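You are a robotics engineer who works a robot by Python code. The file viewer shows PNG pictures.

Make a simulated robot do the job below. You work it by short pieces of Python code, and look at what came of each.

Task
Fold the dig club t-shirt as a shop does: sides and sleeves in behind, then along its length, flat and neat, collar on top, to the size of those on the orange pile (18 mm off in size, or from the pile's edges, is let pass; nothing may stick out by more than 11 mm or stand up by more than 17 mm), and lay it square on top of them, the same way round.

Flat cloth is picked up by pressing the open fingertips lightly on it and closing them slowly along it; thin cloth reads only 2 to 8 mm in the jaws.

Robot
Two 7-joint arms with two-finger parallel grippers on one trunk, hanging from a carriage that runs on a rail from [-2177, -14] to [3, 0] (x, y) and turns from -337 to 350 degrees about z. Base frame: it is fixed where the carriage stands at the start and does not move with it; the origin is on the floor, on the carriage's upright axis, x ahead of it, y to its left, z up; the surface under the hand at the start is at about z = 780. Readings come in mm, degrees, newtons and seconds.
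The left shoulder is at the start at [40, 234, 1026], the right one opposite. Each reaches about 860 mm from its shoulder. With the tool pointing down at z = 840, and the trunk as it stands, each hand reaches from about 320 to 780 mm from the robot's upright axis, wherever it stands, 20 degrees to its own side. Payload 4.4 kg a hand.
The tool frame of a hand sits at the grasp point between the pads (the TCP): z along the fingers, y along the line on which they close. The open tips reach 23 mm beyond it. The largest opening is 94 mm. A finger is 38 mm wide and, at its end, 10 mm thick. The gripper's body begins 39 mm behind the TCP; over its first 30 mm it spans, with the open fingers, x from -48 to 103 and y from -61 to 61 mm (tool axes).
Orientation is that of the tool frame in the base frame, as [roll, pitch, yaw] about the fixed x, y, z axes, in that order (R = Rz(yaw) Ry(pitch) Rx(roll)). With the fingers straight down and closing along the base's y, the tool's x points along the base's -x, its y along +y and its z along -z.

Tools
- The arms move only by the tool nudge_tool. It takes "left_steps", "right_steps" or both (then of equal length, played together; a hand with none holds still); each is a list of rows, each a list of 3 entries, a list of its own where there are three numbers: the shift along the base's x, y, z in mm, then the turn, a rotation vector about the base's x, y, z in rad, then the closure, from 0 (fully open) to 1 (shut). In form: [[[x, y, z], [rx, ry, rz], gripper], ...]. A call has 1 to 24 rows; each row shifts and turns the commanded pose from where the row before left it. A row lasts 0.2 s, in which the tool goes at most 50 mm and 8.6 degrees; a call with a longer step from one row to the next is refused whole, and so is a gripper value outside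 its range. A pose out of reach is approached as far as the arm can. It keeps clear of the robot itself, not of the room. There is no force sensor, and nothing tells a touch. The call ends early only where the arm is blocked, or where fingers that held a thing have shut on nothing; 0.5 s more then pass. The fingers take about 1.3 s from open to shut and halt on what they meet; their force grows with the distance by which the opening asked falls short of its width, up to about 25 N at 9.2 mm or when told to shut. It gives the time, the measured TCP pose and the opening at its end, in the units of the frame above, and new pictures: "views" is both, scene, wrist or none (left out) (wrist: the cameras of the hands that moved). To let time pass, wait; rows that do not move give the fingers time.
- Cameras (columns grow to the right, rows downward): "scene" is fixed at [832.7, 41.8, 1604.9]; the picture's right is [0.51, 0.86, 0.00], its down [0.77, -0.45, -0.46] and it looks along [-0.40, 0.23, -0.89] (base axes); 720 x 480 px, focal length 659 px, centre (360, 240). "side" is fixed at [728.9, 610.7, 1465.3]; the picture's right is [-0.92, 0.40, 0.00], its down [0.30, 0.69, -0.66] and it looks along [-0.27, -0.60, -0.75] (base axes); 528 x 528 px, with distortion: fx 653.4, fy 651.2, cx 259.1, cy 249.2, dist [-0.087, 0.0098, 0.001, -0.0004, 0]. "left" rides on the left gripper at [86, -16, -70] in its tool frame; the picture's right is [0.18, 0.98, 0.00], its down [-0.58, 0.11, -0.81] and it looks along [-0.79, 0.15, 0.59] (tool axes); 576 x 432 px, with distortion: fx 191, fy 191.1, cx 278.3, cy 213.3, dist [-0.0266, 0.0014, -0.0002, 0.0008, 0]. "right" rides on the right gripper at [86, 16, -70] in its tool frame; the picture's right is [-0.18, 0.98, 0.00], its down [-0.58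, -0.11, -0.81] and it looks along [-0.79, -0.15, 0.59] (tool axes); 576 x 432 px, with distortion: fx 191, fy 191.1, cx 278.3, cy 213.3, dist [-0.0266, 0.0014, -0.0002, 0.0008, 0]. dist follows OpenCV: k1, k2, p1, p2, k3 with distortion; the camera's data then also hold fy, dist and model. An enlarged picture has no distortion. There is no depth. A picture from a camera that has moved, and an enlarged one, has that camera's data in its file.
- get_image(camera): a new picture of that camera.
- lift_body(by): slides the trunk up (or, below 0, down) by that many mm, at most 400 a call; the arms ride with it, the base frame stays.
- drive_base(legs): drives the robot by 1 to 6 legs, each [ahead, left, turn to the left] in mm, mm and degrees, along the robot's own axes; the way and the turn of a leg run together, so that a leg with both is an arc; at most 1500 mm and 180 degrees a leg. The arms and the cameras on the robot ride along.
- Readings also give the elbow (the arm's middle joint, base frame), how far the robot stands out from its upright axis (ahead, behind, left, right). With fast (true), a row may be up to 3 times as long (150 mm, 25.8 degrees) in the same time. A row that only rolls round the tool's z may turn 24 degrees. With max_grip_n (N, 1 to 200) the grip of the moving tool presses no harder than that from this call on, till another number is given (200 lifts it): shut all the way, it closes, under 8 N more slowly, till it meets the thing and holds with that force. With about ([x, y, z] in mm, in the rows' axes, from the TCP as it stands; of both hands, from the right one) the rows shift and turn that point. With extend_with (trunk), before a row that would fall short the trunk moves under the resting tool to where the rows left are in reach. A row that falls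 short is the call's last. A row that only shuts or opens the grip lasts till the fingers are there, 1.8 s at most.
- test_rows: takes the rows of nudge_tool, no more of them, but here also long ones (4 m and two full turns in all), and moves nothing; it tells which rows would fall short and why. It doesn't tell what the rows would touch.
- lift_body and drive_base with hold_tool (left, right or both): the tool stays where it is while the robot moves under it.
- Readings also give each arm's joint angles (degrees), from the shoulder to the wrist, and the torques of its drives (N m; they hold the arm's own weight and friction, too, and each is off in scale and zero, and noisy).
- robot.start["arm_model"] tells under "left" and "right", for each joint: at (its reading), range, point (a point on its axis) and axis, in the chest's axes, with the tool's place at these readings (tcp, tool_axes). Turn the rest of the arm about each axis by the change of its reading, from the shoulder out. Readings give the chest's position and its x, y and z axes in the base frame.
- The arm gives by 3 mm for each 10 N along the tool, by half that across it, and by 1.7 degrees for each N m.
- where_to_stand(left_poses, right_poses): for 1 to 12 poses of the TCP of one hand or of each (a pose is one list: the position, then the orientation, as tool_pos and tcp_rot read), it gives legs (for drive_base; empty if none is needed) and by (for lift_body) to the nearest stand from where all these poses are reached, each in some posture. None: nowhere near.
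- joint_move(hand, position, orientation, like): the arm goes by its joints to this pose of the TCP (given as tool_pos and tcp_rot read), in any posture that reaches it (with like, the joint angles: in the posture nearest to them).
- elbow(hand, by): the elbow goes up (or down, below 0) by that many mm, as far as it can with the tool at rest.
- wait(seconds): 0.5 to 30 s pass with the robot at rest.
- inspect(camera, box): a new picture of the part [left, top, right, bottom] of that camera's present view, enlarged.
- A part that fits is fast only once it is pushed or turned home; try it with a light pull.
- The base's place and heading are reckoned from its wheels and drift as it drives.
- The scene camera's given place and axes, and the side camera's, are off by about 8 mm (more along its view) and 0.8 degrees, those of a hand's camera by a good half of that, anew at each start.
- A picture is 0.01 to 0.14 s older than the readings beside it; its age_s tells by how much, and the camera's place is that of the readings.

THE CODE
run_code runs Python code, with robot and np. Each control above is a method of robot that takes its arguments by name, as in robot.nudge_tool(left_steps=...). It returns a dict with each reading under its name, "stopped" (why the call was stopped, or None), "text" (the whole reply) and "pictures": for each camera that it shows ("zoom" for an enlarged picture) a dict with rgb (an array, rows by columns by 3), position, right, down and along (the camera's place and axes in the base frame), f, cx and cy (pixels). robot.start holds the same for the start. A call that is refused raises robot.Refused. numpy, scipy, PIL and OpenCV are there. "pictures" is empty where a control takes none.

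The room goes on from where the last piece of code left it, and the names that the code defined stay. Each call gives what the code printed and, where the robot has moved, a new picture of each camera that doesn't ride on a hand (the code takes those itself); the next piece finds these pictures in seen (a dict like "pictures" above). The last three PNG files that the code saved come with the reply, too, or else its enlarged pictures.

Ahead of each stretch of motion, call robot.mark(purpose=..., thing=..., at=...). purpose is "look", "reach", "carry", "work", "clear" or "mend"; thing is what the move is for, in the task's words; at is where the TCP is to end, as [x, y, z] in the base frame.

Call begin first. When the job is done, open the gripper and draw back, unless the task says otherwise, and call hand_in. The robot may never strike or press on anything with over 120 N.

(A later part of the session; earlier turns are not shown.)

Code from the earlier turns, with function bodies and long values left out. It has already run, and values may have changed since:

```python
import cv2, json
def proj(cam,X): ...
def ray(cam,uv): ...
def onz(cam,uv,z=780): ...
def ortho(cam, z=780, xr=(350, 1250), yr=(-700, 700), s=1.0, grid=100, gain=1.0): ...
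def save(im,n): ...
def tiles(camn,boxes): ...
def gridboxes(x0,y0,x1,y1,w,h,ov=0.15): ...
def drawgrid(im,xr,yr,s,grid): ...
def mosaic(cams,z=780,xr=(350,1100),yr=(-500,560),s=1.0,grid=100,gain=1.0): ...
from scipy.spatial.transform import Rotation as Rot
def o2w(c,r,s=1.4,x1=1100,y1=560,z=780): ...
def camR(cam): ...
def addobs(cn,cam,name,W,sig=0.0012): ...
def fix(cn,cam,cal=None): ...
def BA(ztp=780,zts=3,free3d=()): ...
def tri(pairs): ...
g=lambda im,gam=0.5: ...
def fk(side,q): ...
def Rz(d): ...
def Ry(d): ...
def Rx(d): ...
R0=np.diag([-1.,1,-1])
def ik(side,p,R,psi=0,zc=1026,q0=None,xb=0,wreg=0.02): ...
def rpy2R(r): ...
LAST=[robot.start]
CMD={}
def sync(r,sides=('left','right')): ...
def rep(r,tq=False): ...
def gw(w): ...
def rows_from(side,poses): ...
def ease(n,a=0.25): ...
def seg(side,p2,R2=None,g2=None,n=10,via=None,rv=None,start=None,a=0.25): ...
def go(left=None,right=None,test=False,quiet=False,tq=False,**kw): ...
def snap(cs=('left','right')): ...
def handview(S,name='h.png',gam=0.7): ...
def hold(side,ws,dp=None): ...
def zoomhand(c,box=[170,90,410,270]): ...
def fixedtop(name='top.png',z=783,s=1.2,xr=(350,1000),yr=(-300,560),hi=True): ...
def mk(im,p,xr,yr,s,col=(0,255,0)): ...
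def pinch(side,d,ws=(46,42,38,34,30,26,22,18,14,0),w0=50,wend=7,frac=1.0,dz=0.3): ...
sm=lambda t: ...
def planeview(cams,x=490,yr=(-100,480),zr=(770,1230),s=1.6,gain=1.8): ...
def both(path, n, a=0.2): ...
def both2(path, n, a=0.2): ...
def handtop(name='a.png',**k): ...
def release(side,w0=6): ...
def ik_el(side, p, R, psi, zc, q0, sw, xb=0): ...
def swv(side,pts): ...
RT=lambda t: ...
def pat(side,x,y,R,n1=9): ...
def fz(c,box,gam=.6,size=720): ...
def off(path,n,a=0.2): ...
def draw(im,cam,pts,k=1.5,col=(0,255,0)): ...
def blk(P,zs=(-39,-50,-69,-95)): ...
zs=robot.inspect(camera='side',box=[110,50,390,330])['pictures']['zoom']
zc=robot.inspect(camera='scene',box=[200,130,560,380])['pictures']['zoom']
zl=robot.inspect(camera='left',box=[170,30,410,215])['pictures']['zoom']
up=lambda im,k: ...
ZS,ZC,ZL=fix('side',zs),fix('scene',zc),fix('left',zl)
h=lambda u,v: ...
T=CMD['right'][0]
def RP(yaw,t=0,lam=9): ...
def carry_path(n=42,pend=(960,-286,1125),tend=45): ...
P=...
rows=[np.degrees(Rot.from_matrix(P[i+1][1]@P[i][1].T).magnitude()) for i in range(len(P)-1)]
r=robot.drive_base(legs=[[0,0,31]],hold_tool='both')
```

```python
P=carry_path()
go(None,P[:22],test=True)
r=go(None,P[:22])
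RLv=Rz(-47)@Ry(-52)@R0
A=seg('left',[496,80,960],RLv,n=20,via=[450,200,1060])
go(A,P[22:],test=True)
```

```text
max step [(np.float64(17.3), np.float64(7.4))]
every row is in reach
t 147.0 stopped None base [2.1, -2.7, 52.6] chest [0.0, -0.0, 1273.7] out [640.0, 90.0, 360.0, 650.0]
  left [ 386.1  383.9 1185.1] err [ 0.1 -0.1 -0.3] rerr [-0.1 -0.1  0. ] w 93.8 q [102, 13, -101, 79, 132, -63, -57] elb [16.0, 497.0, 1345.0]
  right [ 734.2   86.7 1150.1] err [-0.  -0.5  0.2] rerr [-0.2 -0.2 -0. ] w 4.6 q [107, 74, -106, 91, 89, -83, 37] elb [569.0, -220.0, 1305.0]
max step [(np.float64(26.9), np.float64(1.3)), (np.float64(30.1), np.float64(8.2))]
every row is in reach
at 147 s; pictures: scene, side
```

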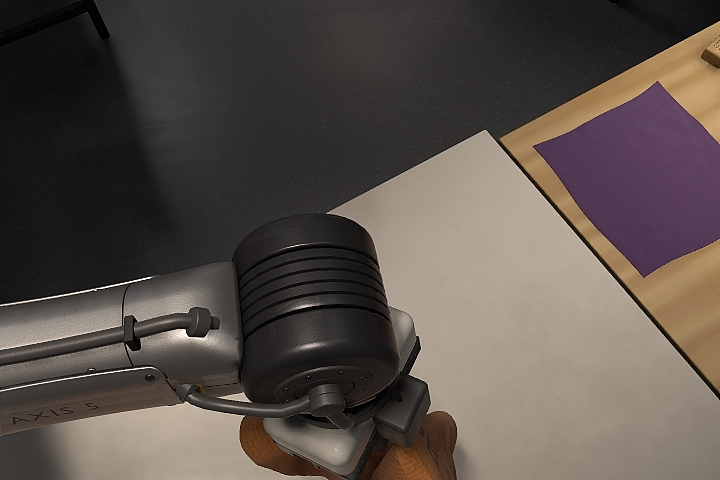

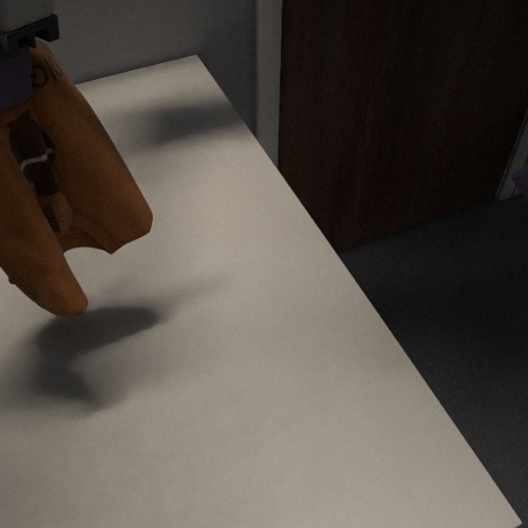

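```python
save(np.hstack([zoomhand('left',[150,60,330,195]),zoomhand('right',[130,10,450,250])]),'h.png')
```

```text
at 150 s; pictures: h.png
```

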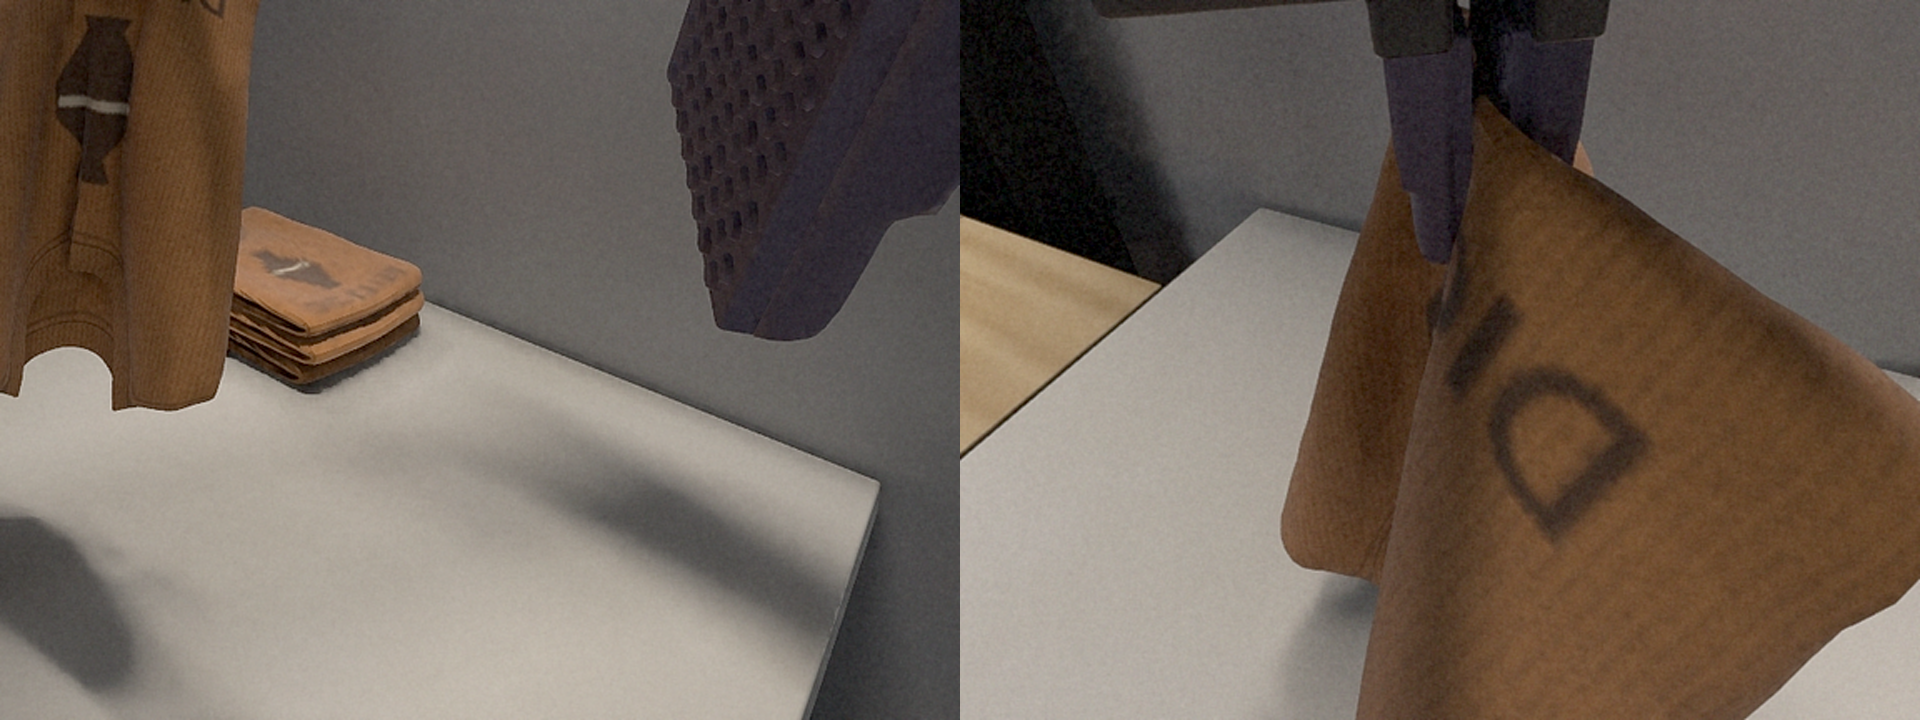

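```python
robot.mark(purpose='carry',thing='folded dig club t-shirt',at=[960,-286,1125])
r=go(A,P[22:],tq=True)
S=snap(); handview(S,'h.png')
save(np.hstack([zoomhand('left',[190,90,390,240]),zoomhand('right',[100,10,480,295])]),'z.png')
```

```text
t 154.3 stopped None base [2.1, -2.7, 52.6] chest [-0.1, 0.2, 1276.9] out [450.0, 90.0, 310.0, 970.0]
  left [495.9  79.6 959.8] err [-0.1 -0.4 -0.2] rerr [ 0.1 -0.1  0.2] w 93.8 q [81, -22, -120, 70, 116, -11, -28] elb [170.0, 337.0, 1211.0]
    tq [19.64, -1.88, 8.1, -0.23, 0.09, 0.43, 0.01]
  right [ 959.7 -285.8 1125.1] err [-0.3  0.2  0.1] rerr [-0.1 -0.1  0. ] w 4.5 q [95, 90, -103, 53, 66, -45, 122] elb [526.0, -315.0, 1272.0]
    tq [6.56, -1.29, 7.69, -1.48, -0.57, 0.72, -0.15]
at 156 s; pictures: scene, side, h.png, z.png
```

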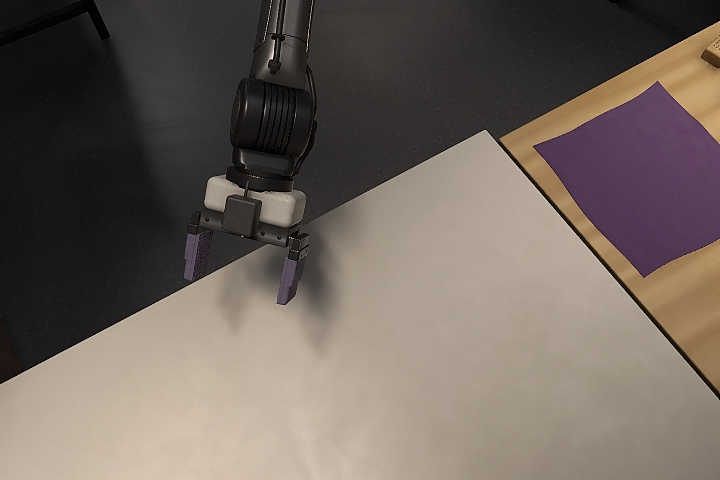

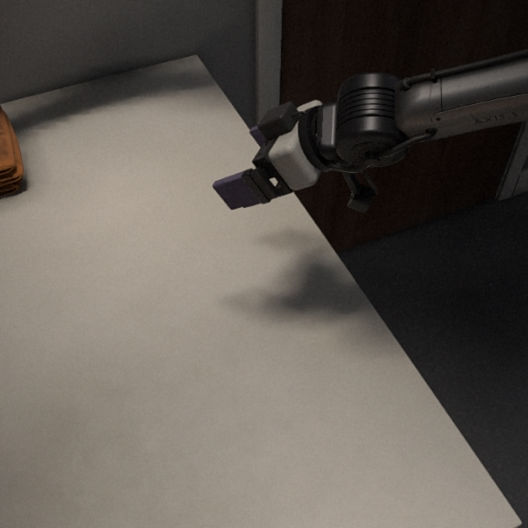

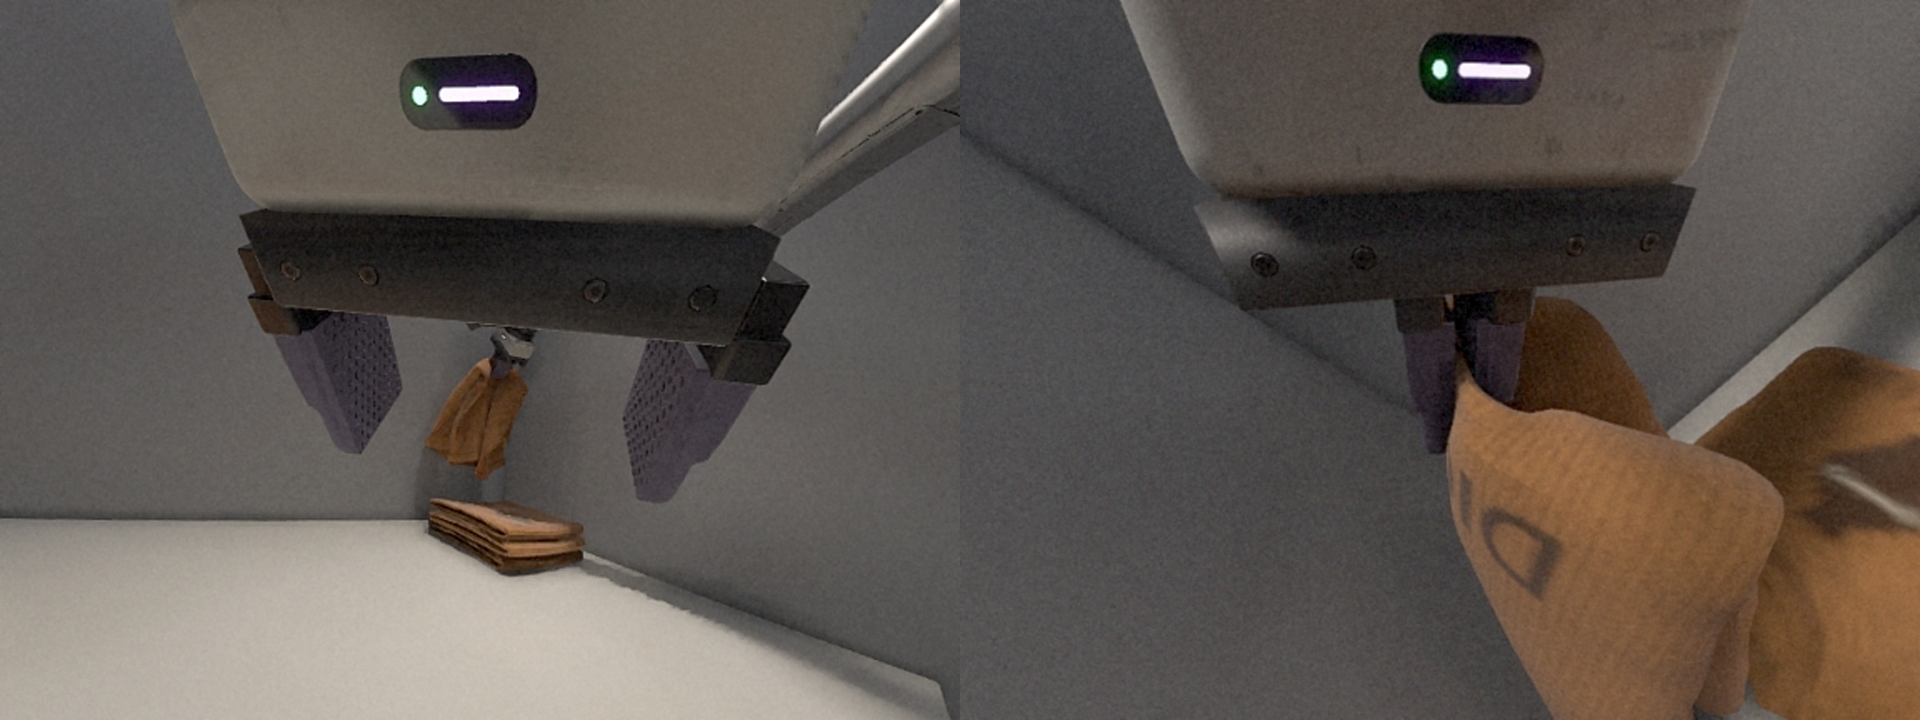

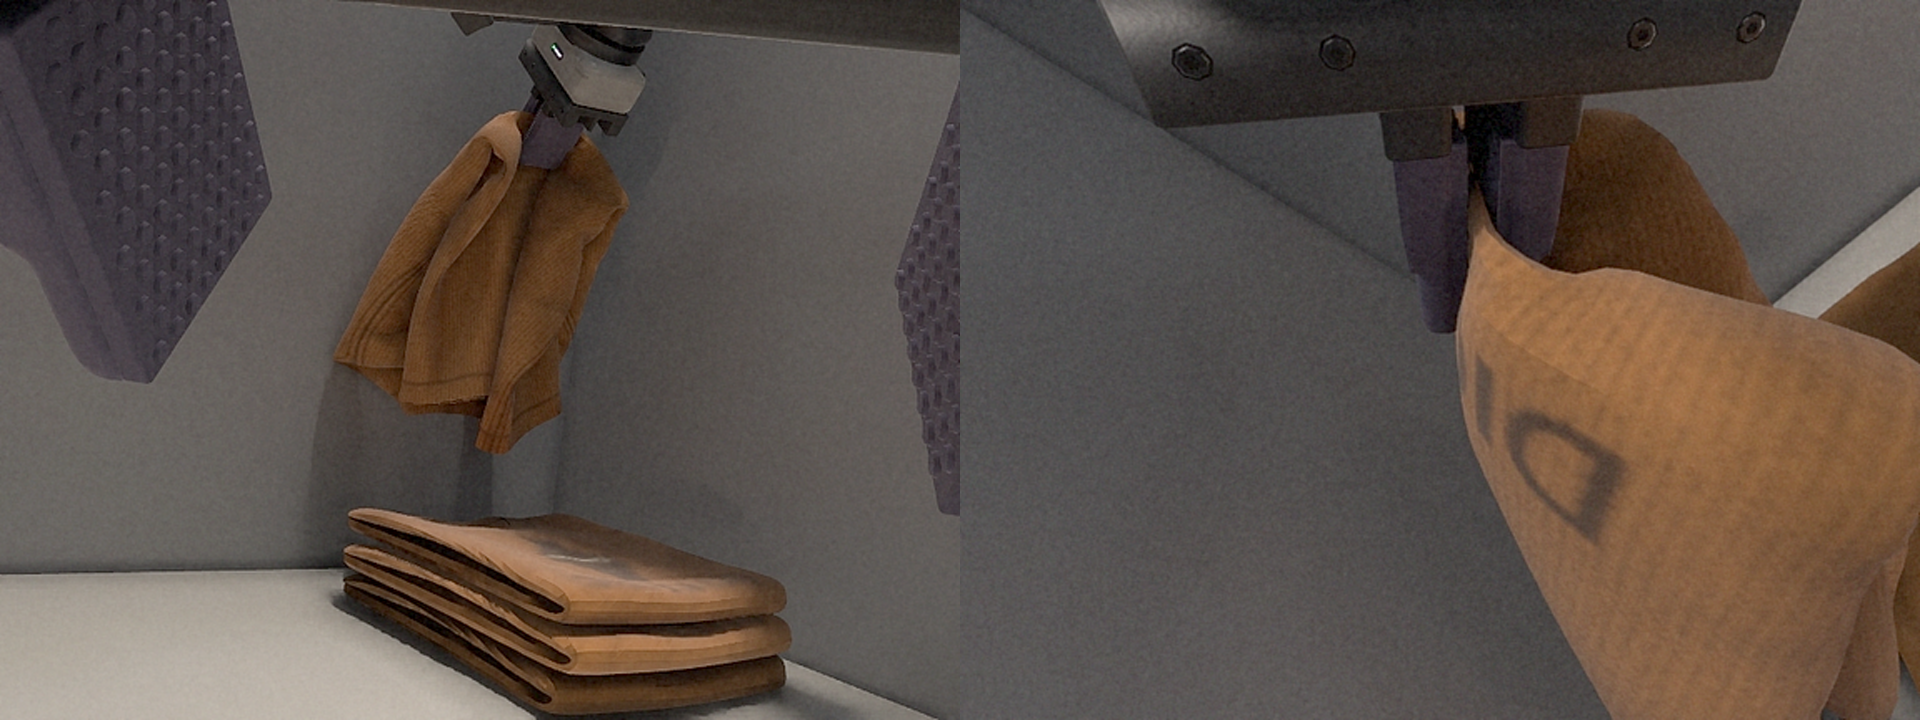

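```python
def lview(box,name=None,gam=.5,k=2,cam='left'):
    z=robot.inspect(camera=cam,box=box)['pictures']['zoom']; Z=fix(cam,z)
    im=cv2.resize(g(z['rgb'][::-1,::-1],gam),None,fx=k,fy=k,interpolation=cv2.INTER_CUBIC)
    H,W=z['rgb'].shape[:2]
    f=lambda u,v:((W*k-1-u+0.5)/k-0.5,(H*k-1-v+0.5)/k-0.5)
    inv=lambda P:(np.array([W*k-1,H*k-1])-((proj(Z,np.array(P,float))+0.5)*k-0.5))
    if name: save(im,name)
    return Z,f,inv,im
def onplane(Z,uv,ax,val):
    o=np.array(Z['position']); p=np.ravel(onz(Z,uv,o[2]-100)); d=p-o
    return o+d*(val-o[ax])/d[ax]
ZL,fl,il,im=lview([240,130,340,225],'a.png',k=2.4)
ZR,fr,ir,im=lview([0,0,330,250],'b.png',k=2.4,cam='right')
print(ZL['position'],ZR['position'],il([[960,-286,1125]]))
```

```text
[412.39173508 148.63831415 940.85553386] [ 932.46791534 -188.06192872 1175.59363234] [[837.50333798 145.00129519]]
at 158 s; pictures: a.png, b.png
```

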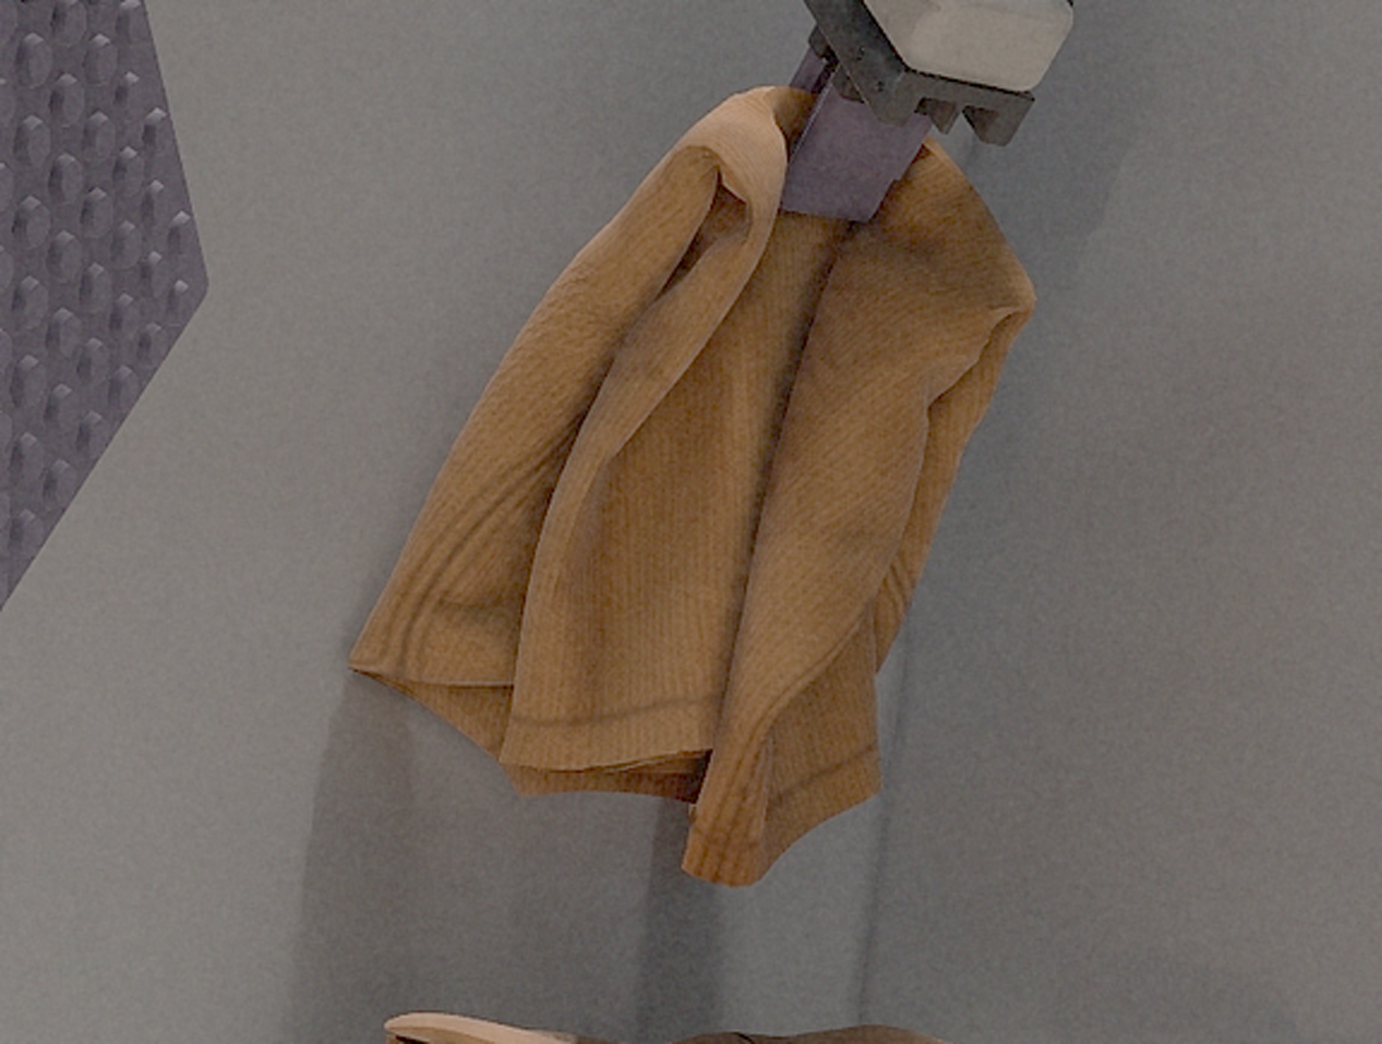

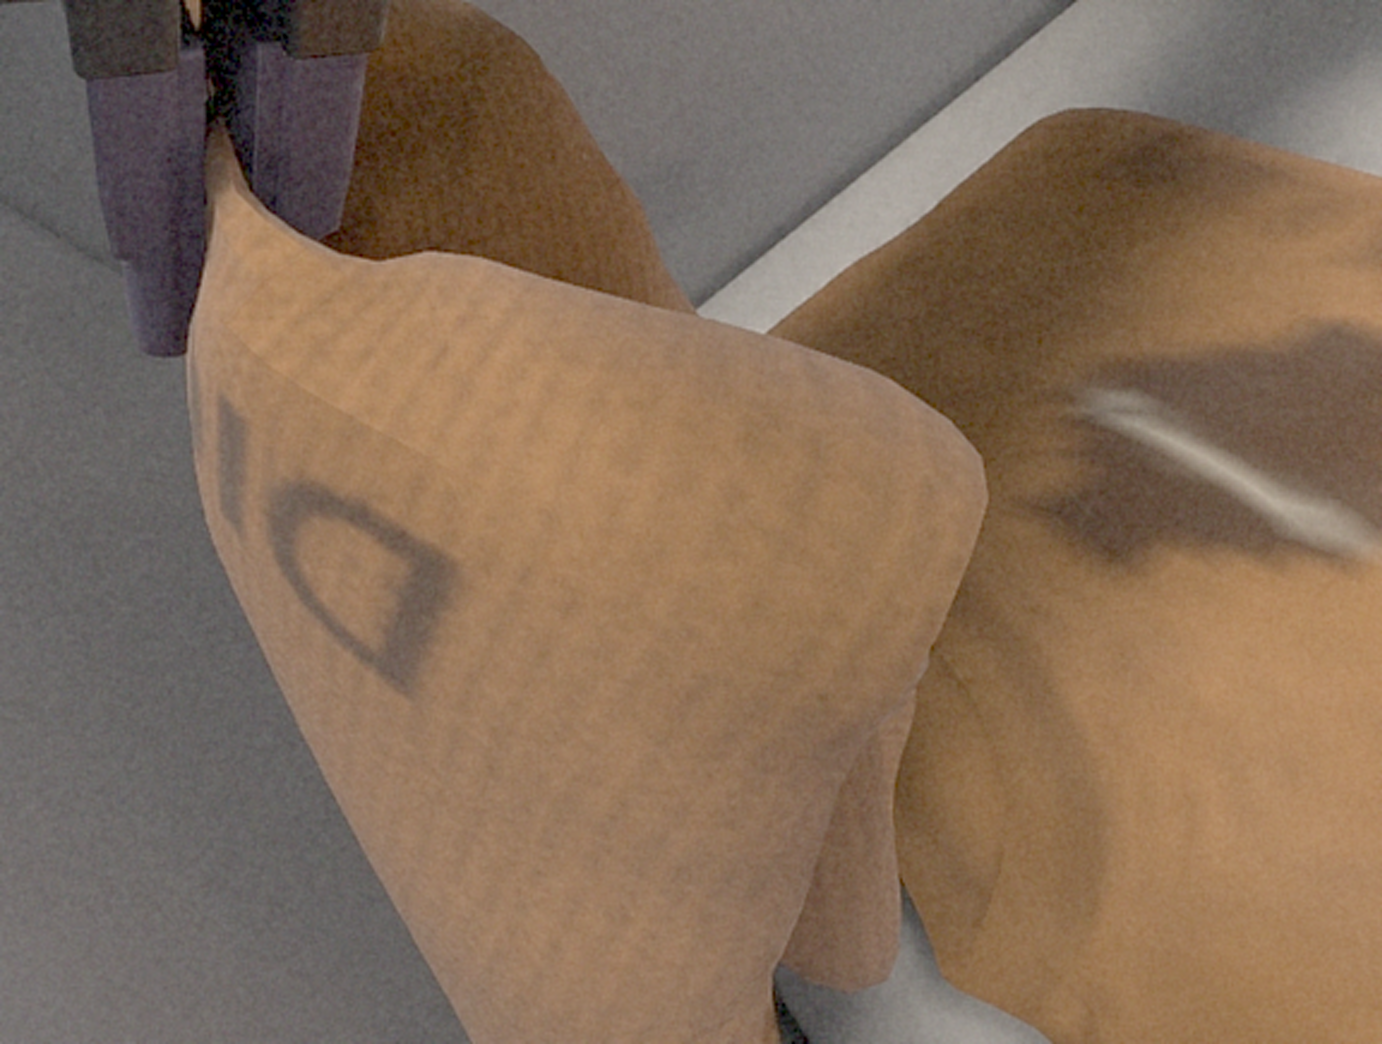

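```python
print('hem left',tri([(ZL,fl(508,765)),(ZR,fr(830,990))]))
print('top left',tri([(ZL,fl(715,152)),(ZR,fr(985,490))]))
for n,uv in dict(shL=(352,665),neck=(522,792),hemL=(505,762),hem2=(705,750),crest=(720,882),hemR=(880,795),topR=(1033,305),pileFL=(388,1022),corner=(868,950)).items():
    print(n,[onplane(ZL,fl(*uv),0,x).round().tolist() for x in (940,970,1000,1030,1060)])
print('pile corners from right cam', [np.ravel(onz(ZR,fr(*uv),838)).round() for uv in [(1065,112),(1380,175),(945,972),(890,830),(780,330),(1080,405),(1370,548)]])
```

```text
hem left (array([1005.93704864, -222.61492506,  906.77273037]), [3.3, 3.3])
top left (array([ 924.86218096, -212.09128769, 1098.08204538]), [1.2, 1.2])
shL [[940.0, -130.0, 931.0], [970.0, -146.0, 931.0], [1000.0, -162.0, 930.0], [1030.0, -178.0, 930.0], [1060.0, -194.0, 929.0]]
neck [[940.0, -191.0, 903.0], [970.0, -210.0, 901.0], [1000.0, -230.0, 899.0], [1030.0, -249.0, 897.0], [1060.0, -268.0, 895.0]]
hemL [[940.0, -184.0, 911.0], [970.0, -203.0, 909.0], [1000.0, -221.0, 908.0], [1030.0, -240.0, 906.0], [1060.0, -259.0, 904.0]]
hem2 [[940.0, -253.0, 921.0], [970.0, -276.0, 920.0], [1000.0, -299.0, 919.0], [1030.0, -322.0, 918.0], [1060.0, -345.0, 917.0]]
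crest [[940.0, -267.0, 884.0], [970.0, -290.0, 880.0], [1000.0, -314.0, 877.0], [1030.0, -338.0, 874.0], [1060.0, -361.0, 870.0]]
hemR [[940.0, -327.0, 914.0], [970.0, -354.0, 912.0], [1000.0, -381.0, 911.0], [1030.0, -408.0, 909.0], [1060.0, -435.0, 908.0]]
topR [[940.0, -369.0, 1086.0], [970.0, -399.0, 1095.0], [1000.0, -428.0, 1103.0], [1030.0, -458.0, 1111.0], [1060.0, -487.0, 1120.0]]
pileFL [[940.0, -162.0, 842.0], [970.0, -179.0, 836.0], [1000.0, -197.0, 830.0], [1030.0, -214.0, 825.0], [1060.0, -232.0, 819.0]]
corner [[940.0, -330.0, 867.0], [970.0, -358.0, 862.0], [1000.0, -385.0, 858.0], [1030.0, -412.0, 854.0], [1060.0, -439.0, 850.0]]
pile corners from right cam [array([ 772., -372.,  838.]), array([ 760., -307.,  838.]), array([ 998., -222.,  838.]), array([ 987., -247.,  838.]), array([ 896., -373.,  838.]), array([ 858., -301.,  838.]), array([ 851., -249.,  838.])]
at 158 s; pictures: none, as the robot has not moved
```

```python
robot.mark(purpose='carry',thing='folded dig club t-shirt onto the orange pile',at=[982,-286,1072])
B=seg('right',[982,-286,1072],RP(90,46,13),n=7,via=[982,-286,1115])
q,e,pts=ik('right',B[-1][0],B[-1][1],52.6,1276,LAST[0]['right_joint angles']);print(q.round(),e,pts[3].round())
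r=go(None,B)
ZL,fl,il,im=lview([235,105,350,205],'a.png',k=2.4)
ZR,fr,ir,im=lview([0,0,330,250],'b.png',k=2.4,cam='right')
```

```text
[  84.   82. -107.   40.   73.  -36.  126.] 0.007169294482283901 [ 551. -268. 1258.]
t 160.2 stopped None base [2.1, -2.7, 52.6] chest [-0.1, 0.0, 1276.9] out [460.0, 90.0, 310.0, 980.0]
  left [496.   79.3 959.9] err [ 0.  -0.7 -0.1] rerr [ 0.1 -0.1  0.2] w 93.8 q [81, -22, -120, 70, 116, -11, -28] elb [170.0, 337.0, 1211.0]
  right [ 981.9 -285.8 1071.9] err [-0.1  0.2 -0.1] rerr [0.  0.1 0.2] w 4.5 q [84, 82, -108, 40, 74, -35, 125] elb [551.0, -268.0, 1259.0]
at 161 s; pictures: scene, side, a.png, b.png
```

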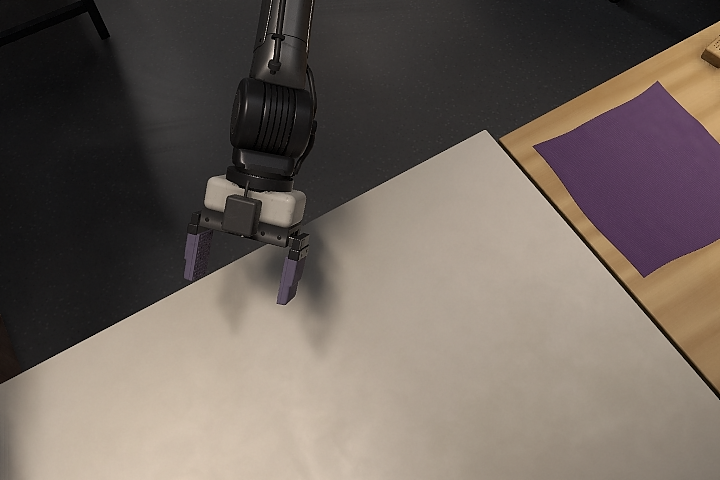

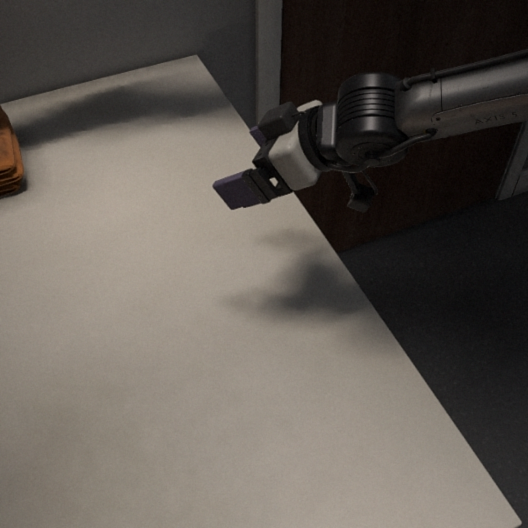

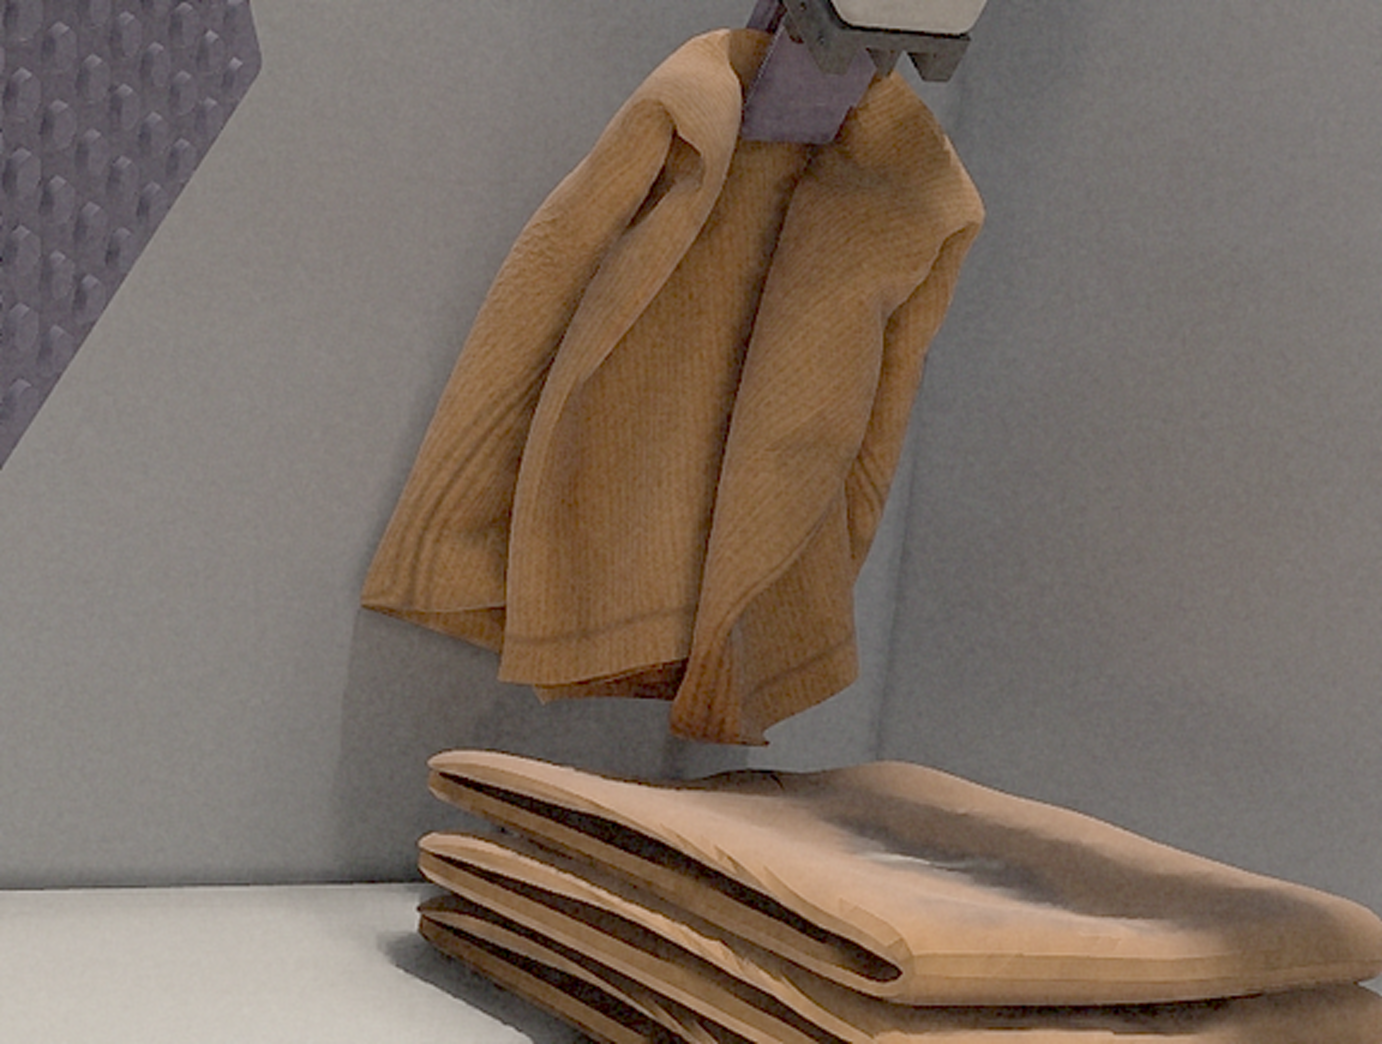

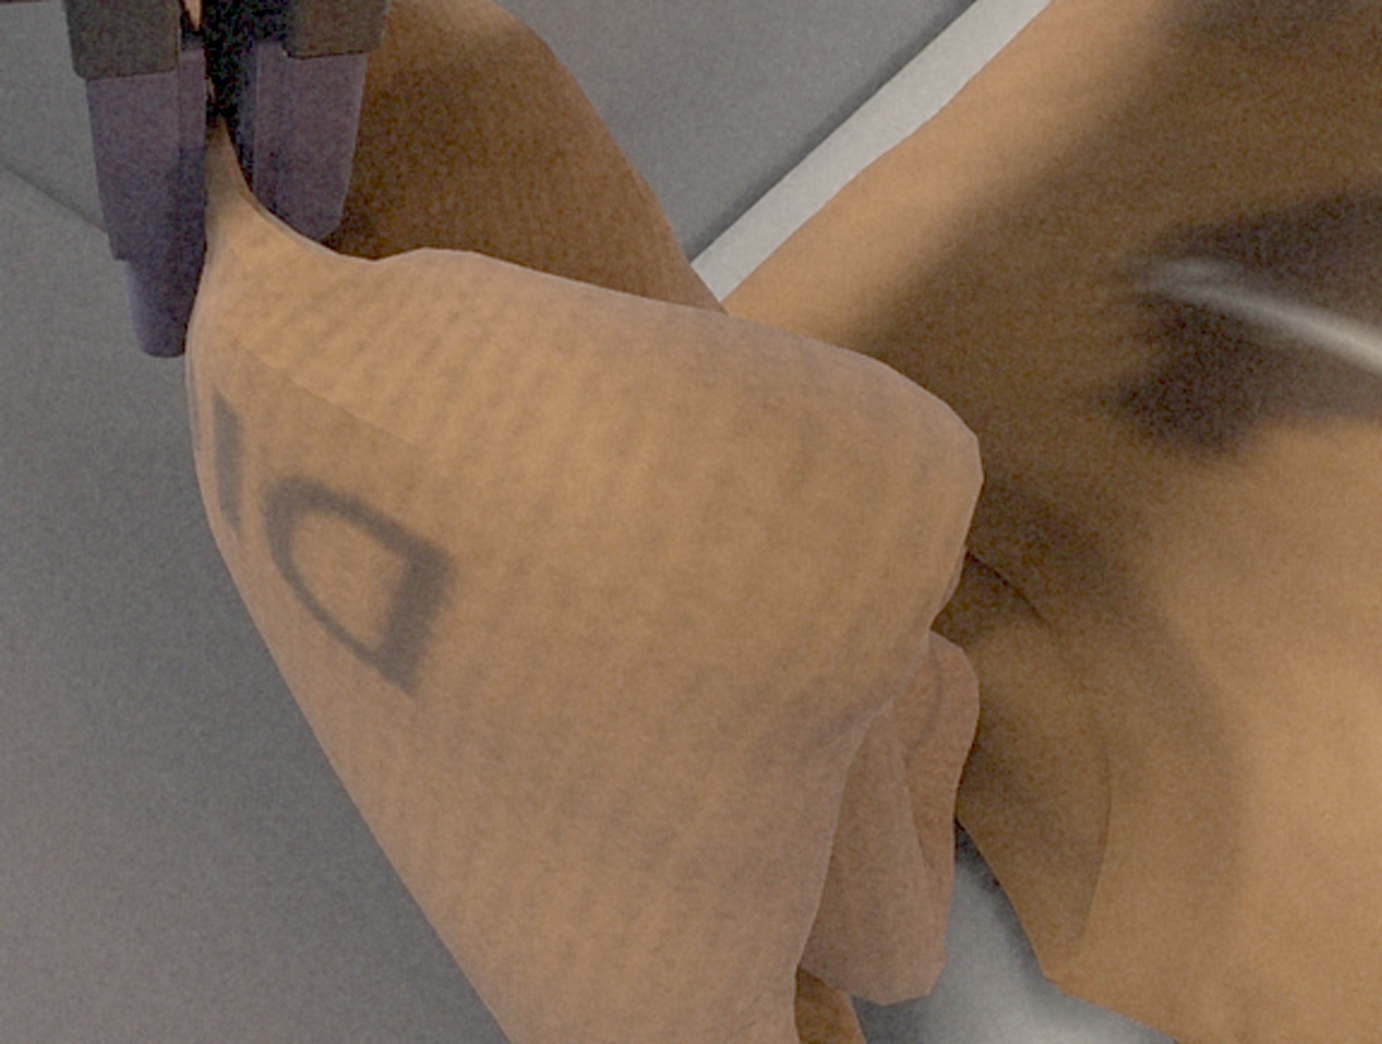

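```python
print('hem left',tri([(ZL,fl(502,680)),(ZR,fr(880,1000))]))
print('crest',tri([(ZL,fl(678,735)),(ZR,fr(968,690))]))
print('pile stripe ends',tri([(ZL,fl(870,855)),(ZR,fr(1375,345))]))
for n,uv in dict(shL=(362,603),neck=(542,700),crest2=(768,743),hemR=(857,678),pileFL=(430,762),pileFR=(900,763),pileNL=(915,965)).items():
    print(n,[onplane(ZL,fl(*uv),0,x).round().tolist() for x in ((970,985,1000,1030,1060) if n!='pileNL' else (750,758,766))])
print([np.ravel(onz(ZR,fr(*uv),828)).round() for uv in [(1045,975),(958,820),(1170,1040)]])
```

```text
hem left (array([1026.30469241, -230.41627761,  851.11472335]), [2.9, 2.9])
crest (array([ 966.08240376, -261.56007883,  845.39831344]), [3.8, 3.8])
pile stripe ends (array([ 855.7281045 , -263.17453724,  836.98916594]), [5.9, 5.9])
shL [[970.0, -146.0, 878.0], [985.0, -154.0, 877.0], [1000.0, -162.0, 875.0], [1030.0, -178.0, 872.0], [1060.0, -194.0, 868.0]]
neck [[970.0, -214.0, 854.0], [985.0, -224.0, 852.0], [1000.0, -234.0, 849.0], [1030.0, -254.0, 845.0], [1060.0, -273.0, 840.0]]
crest2 [[970.0, -307.0, 844.0], [985.0, -320.0, 841.0], [1000.0, -332.0, 838.0], [1030.0, -356.0, 833.0], [1060.0, -381.0, 828.0]]
hemR [[970.0, -343.0, 866.0], [985.0, -357.0, 864.0], [1000.0, -370.0, 862.0], [1030.0, -396.0, 858.0], [1060.0, -423.0, 854.0]]
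pileFL [[970.0, -179.0, 835.0], [985.0, -188.0, 832.0], [1000.0, -197.0, 829.0], [1030.0, -214.0, 824.0], [1060.0, -232.0, 818.0]]
pileFR [[970.0, -369.0, 838.0], [985.0, -383.0, 836.0], [1000.0, -397.0, 833.0], [1030.0, -425.0, 827.0], [1060.0, -453.0, 822.0]]
pileNL [[750.0, -176.0, 839.0], [758.0, -184.0, 836.0], [766.0, -192.0, 834.0]]
[array([1001., -224.,  828.]), array([ 993., -247.,  828.]), array([ 991., -211.,  828.])]
at 161 s; pictures: none, as the robot has not moved
```

```python
ZL2,fl2,il2,im=lview([262,125,322,170],'a.png',k=2.4,gam=.45)
ZR2,fr2,ir2,im=lview([50,0,190,105],'b.png',k=2.4,cam='right',gam=.45)
```

```text
at 161 s; pictures: a.png, b.png
```

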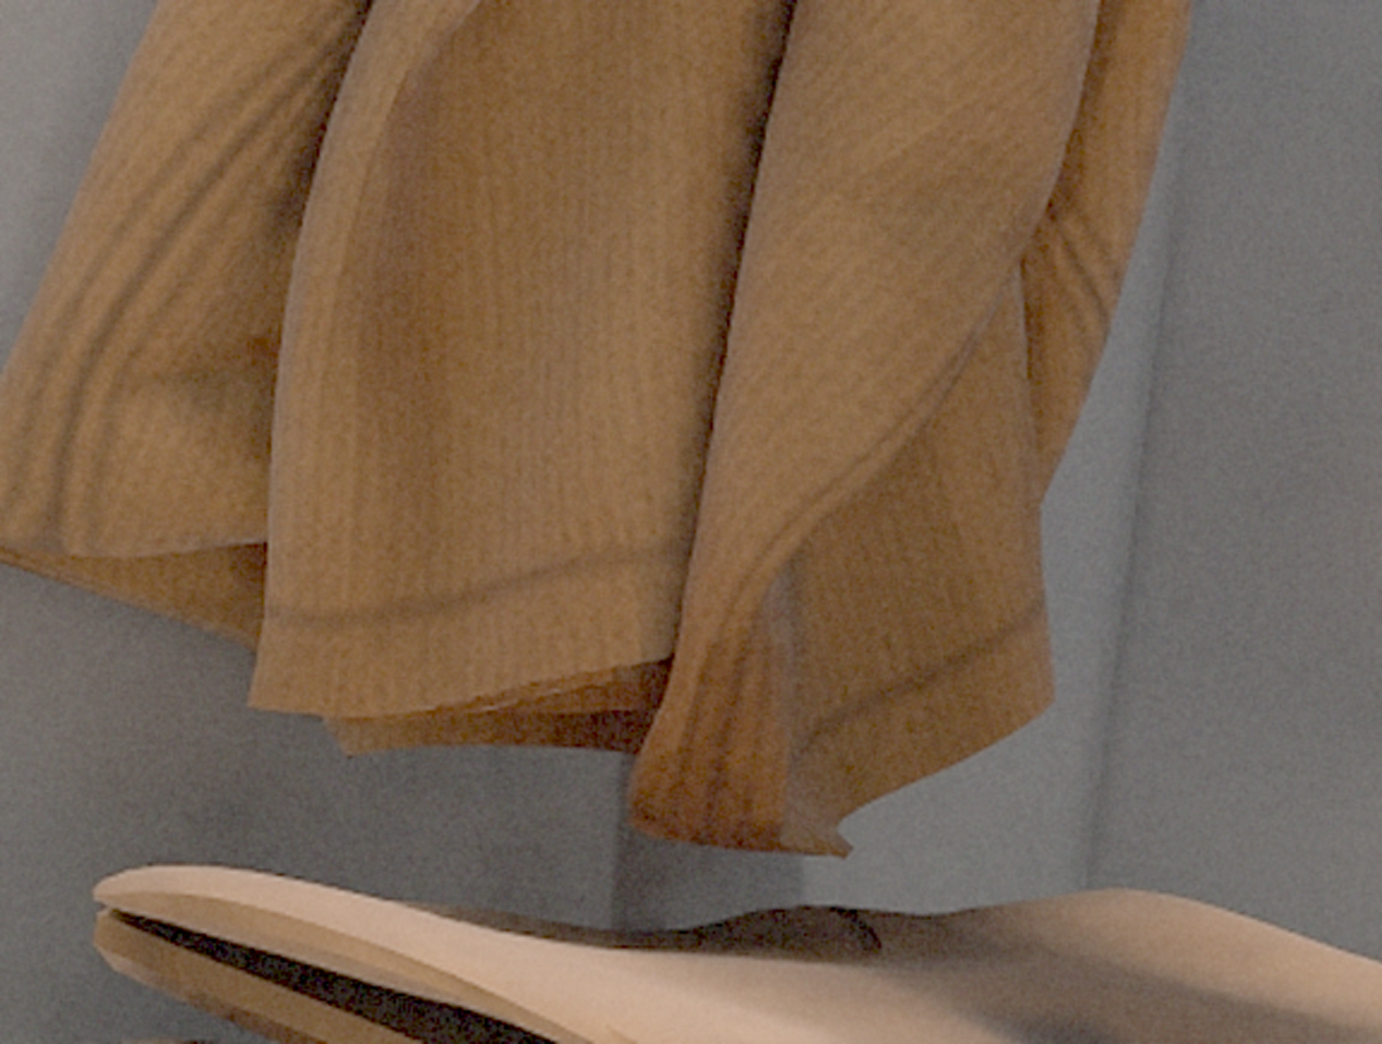

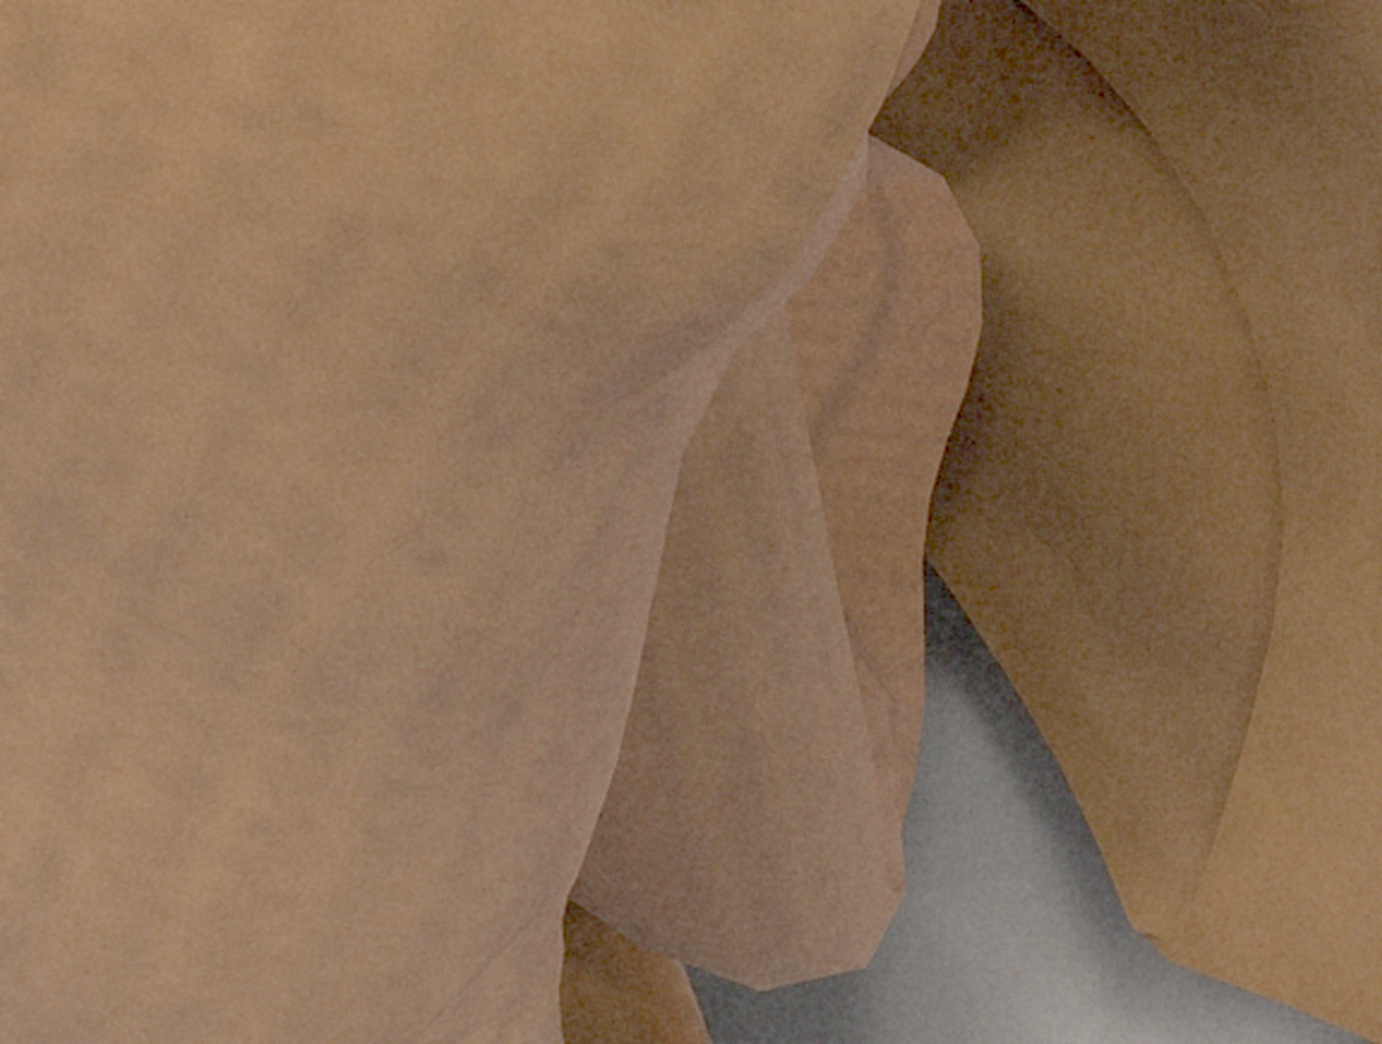

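```python
B=seg('right',[976,-292,1076],RP(90,40,0),n=6)
q,e,pts=ik('right',B[-1][0],B[-1][1],52.6,1276,LAST[0]['right_joint angles']);print(q.round(),e,pts[3].round())
r=go(None,B)
ZL,fl,il,im=lview([235,105,350,205],'a.png',k=2.4)
ZR,fr,ir,im=lview([0,0,330,250],'b.png',k=2.4,cam='right')
```

```text
[ 79.  82. -99.  32. 104. -39.  92.] 0.03245083330223598 [ 550. -269. 1256.]
t 162.7 stopped None base [2.1, -2.7, 52.6] chest [-0.1, 0.1, 1276.9] out [450.0, 90.0, 310.0, 980.0]
  left [496.   79.4 959.9] err [ 0.  -0.6 -0.1] rerr [ 0.1 -0.1  0.2] w 93.8 q [81, -22, -120, 70, 116, -11, -28] elb [170.0, 337.0, 1211.0]
  right [ 975.8 -291.8 1076.1] err [-0.2  0.2  0.1] rerr [ 0.1 -0.1 -0.2] w 4.5 q [80, 82, -100, 32, 105, -38, 92] elb [550.0, -270.0, 1258.0]
at 163 s; pictures: scene, side, a.png, b.png
```

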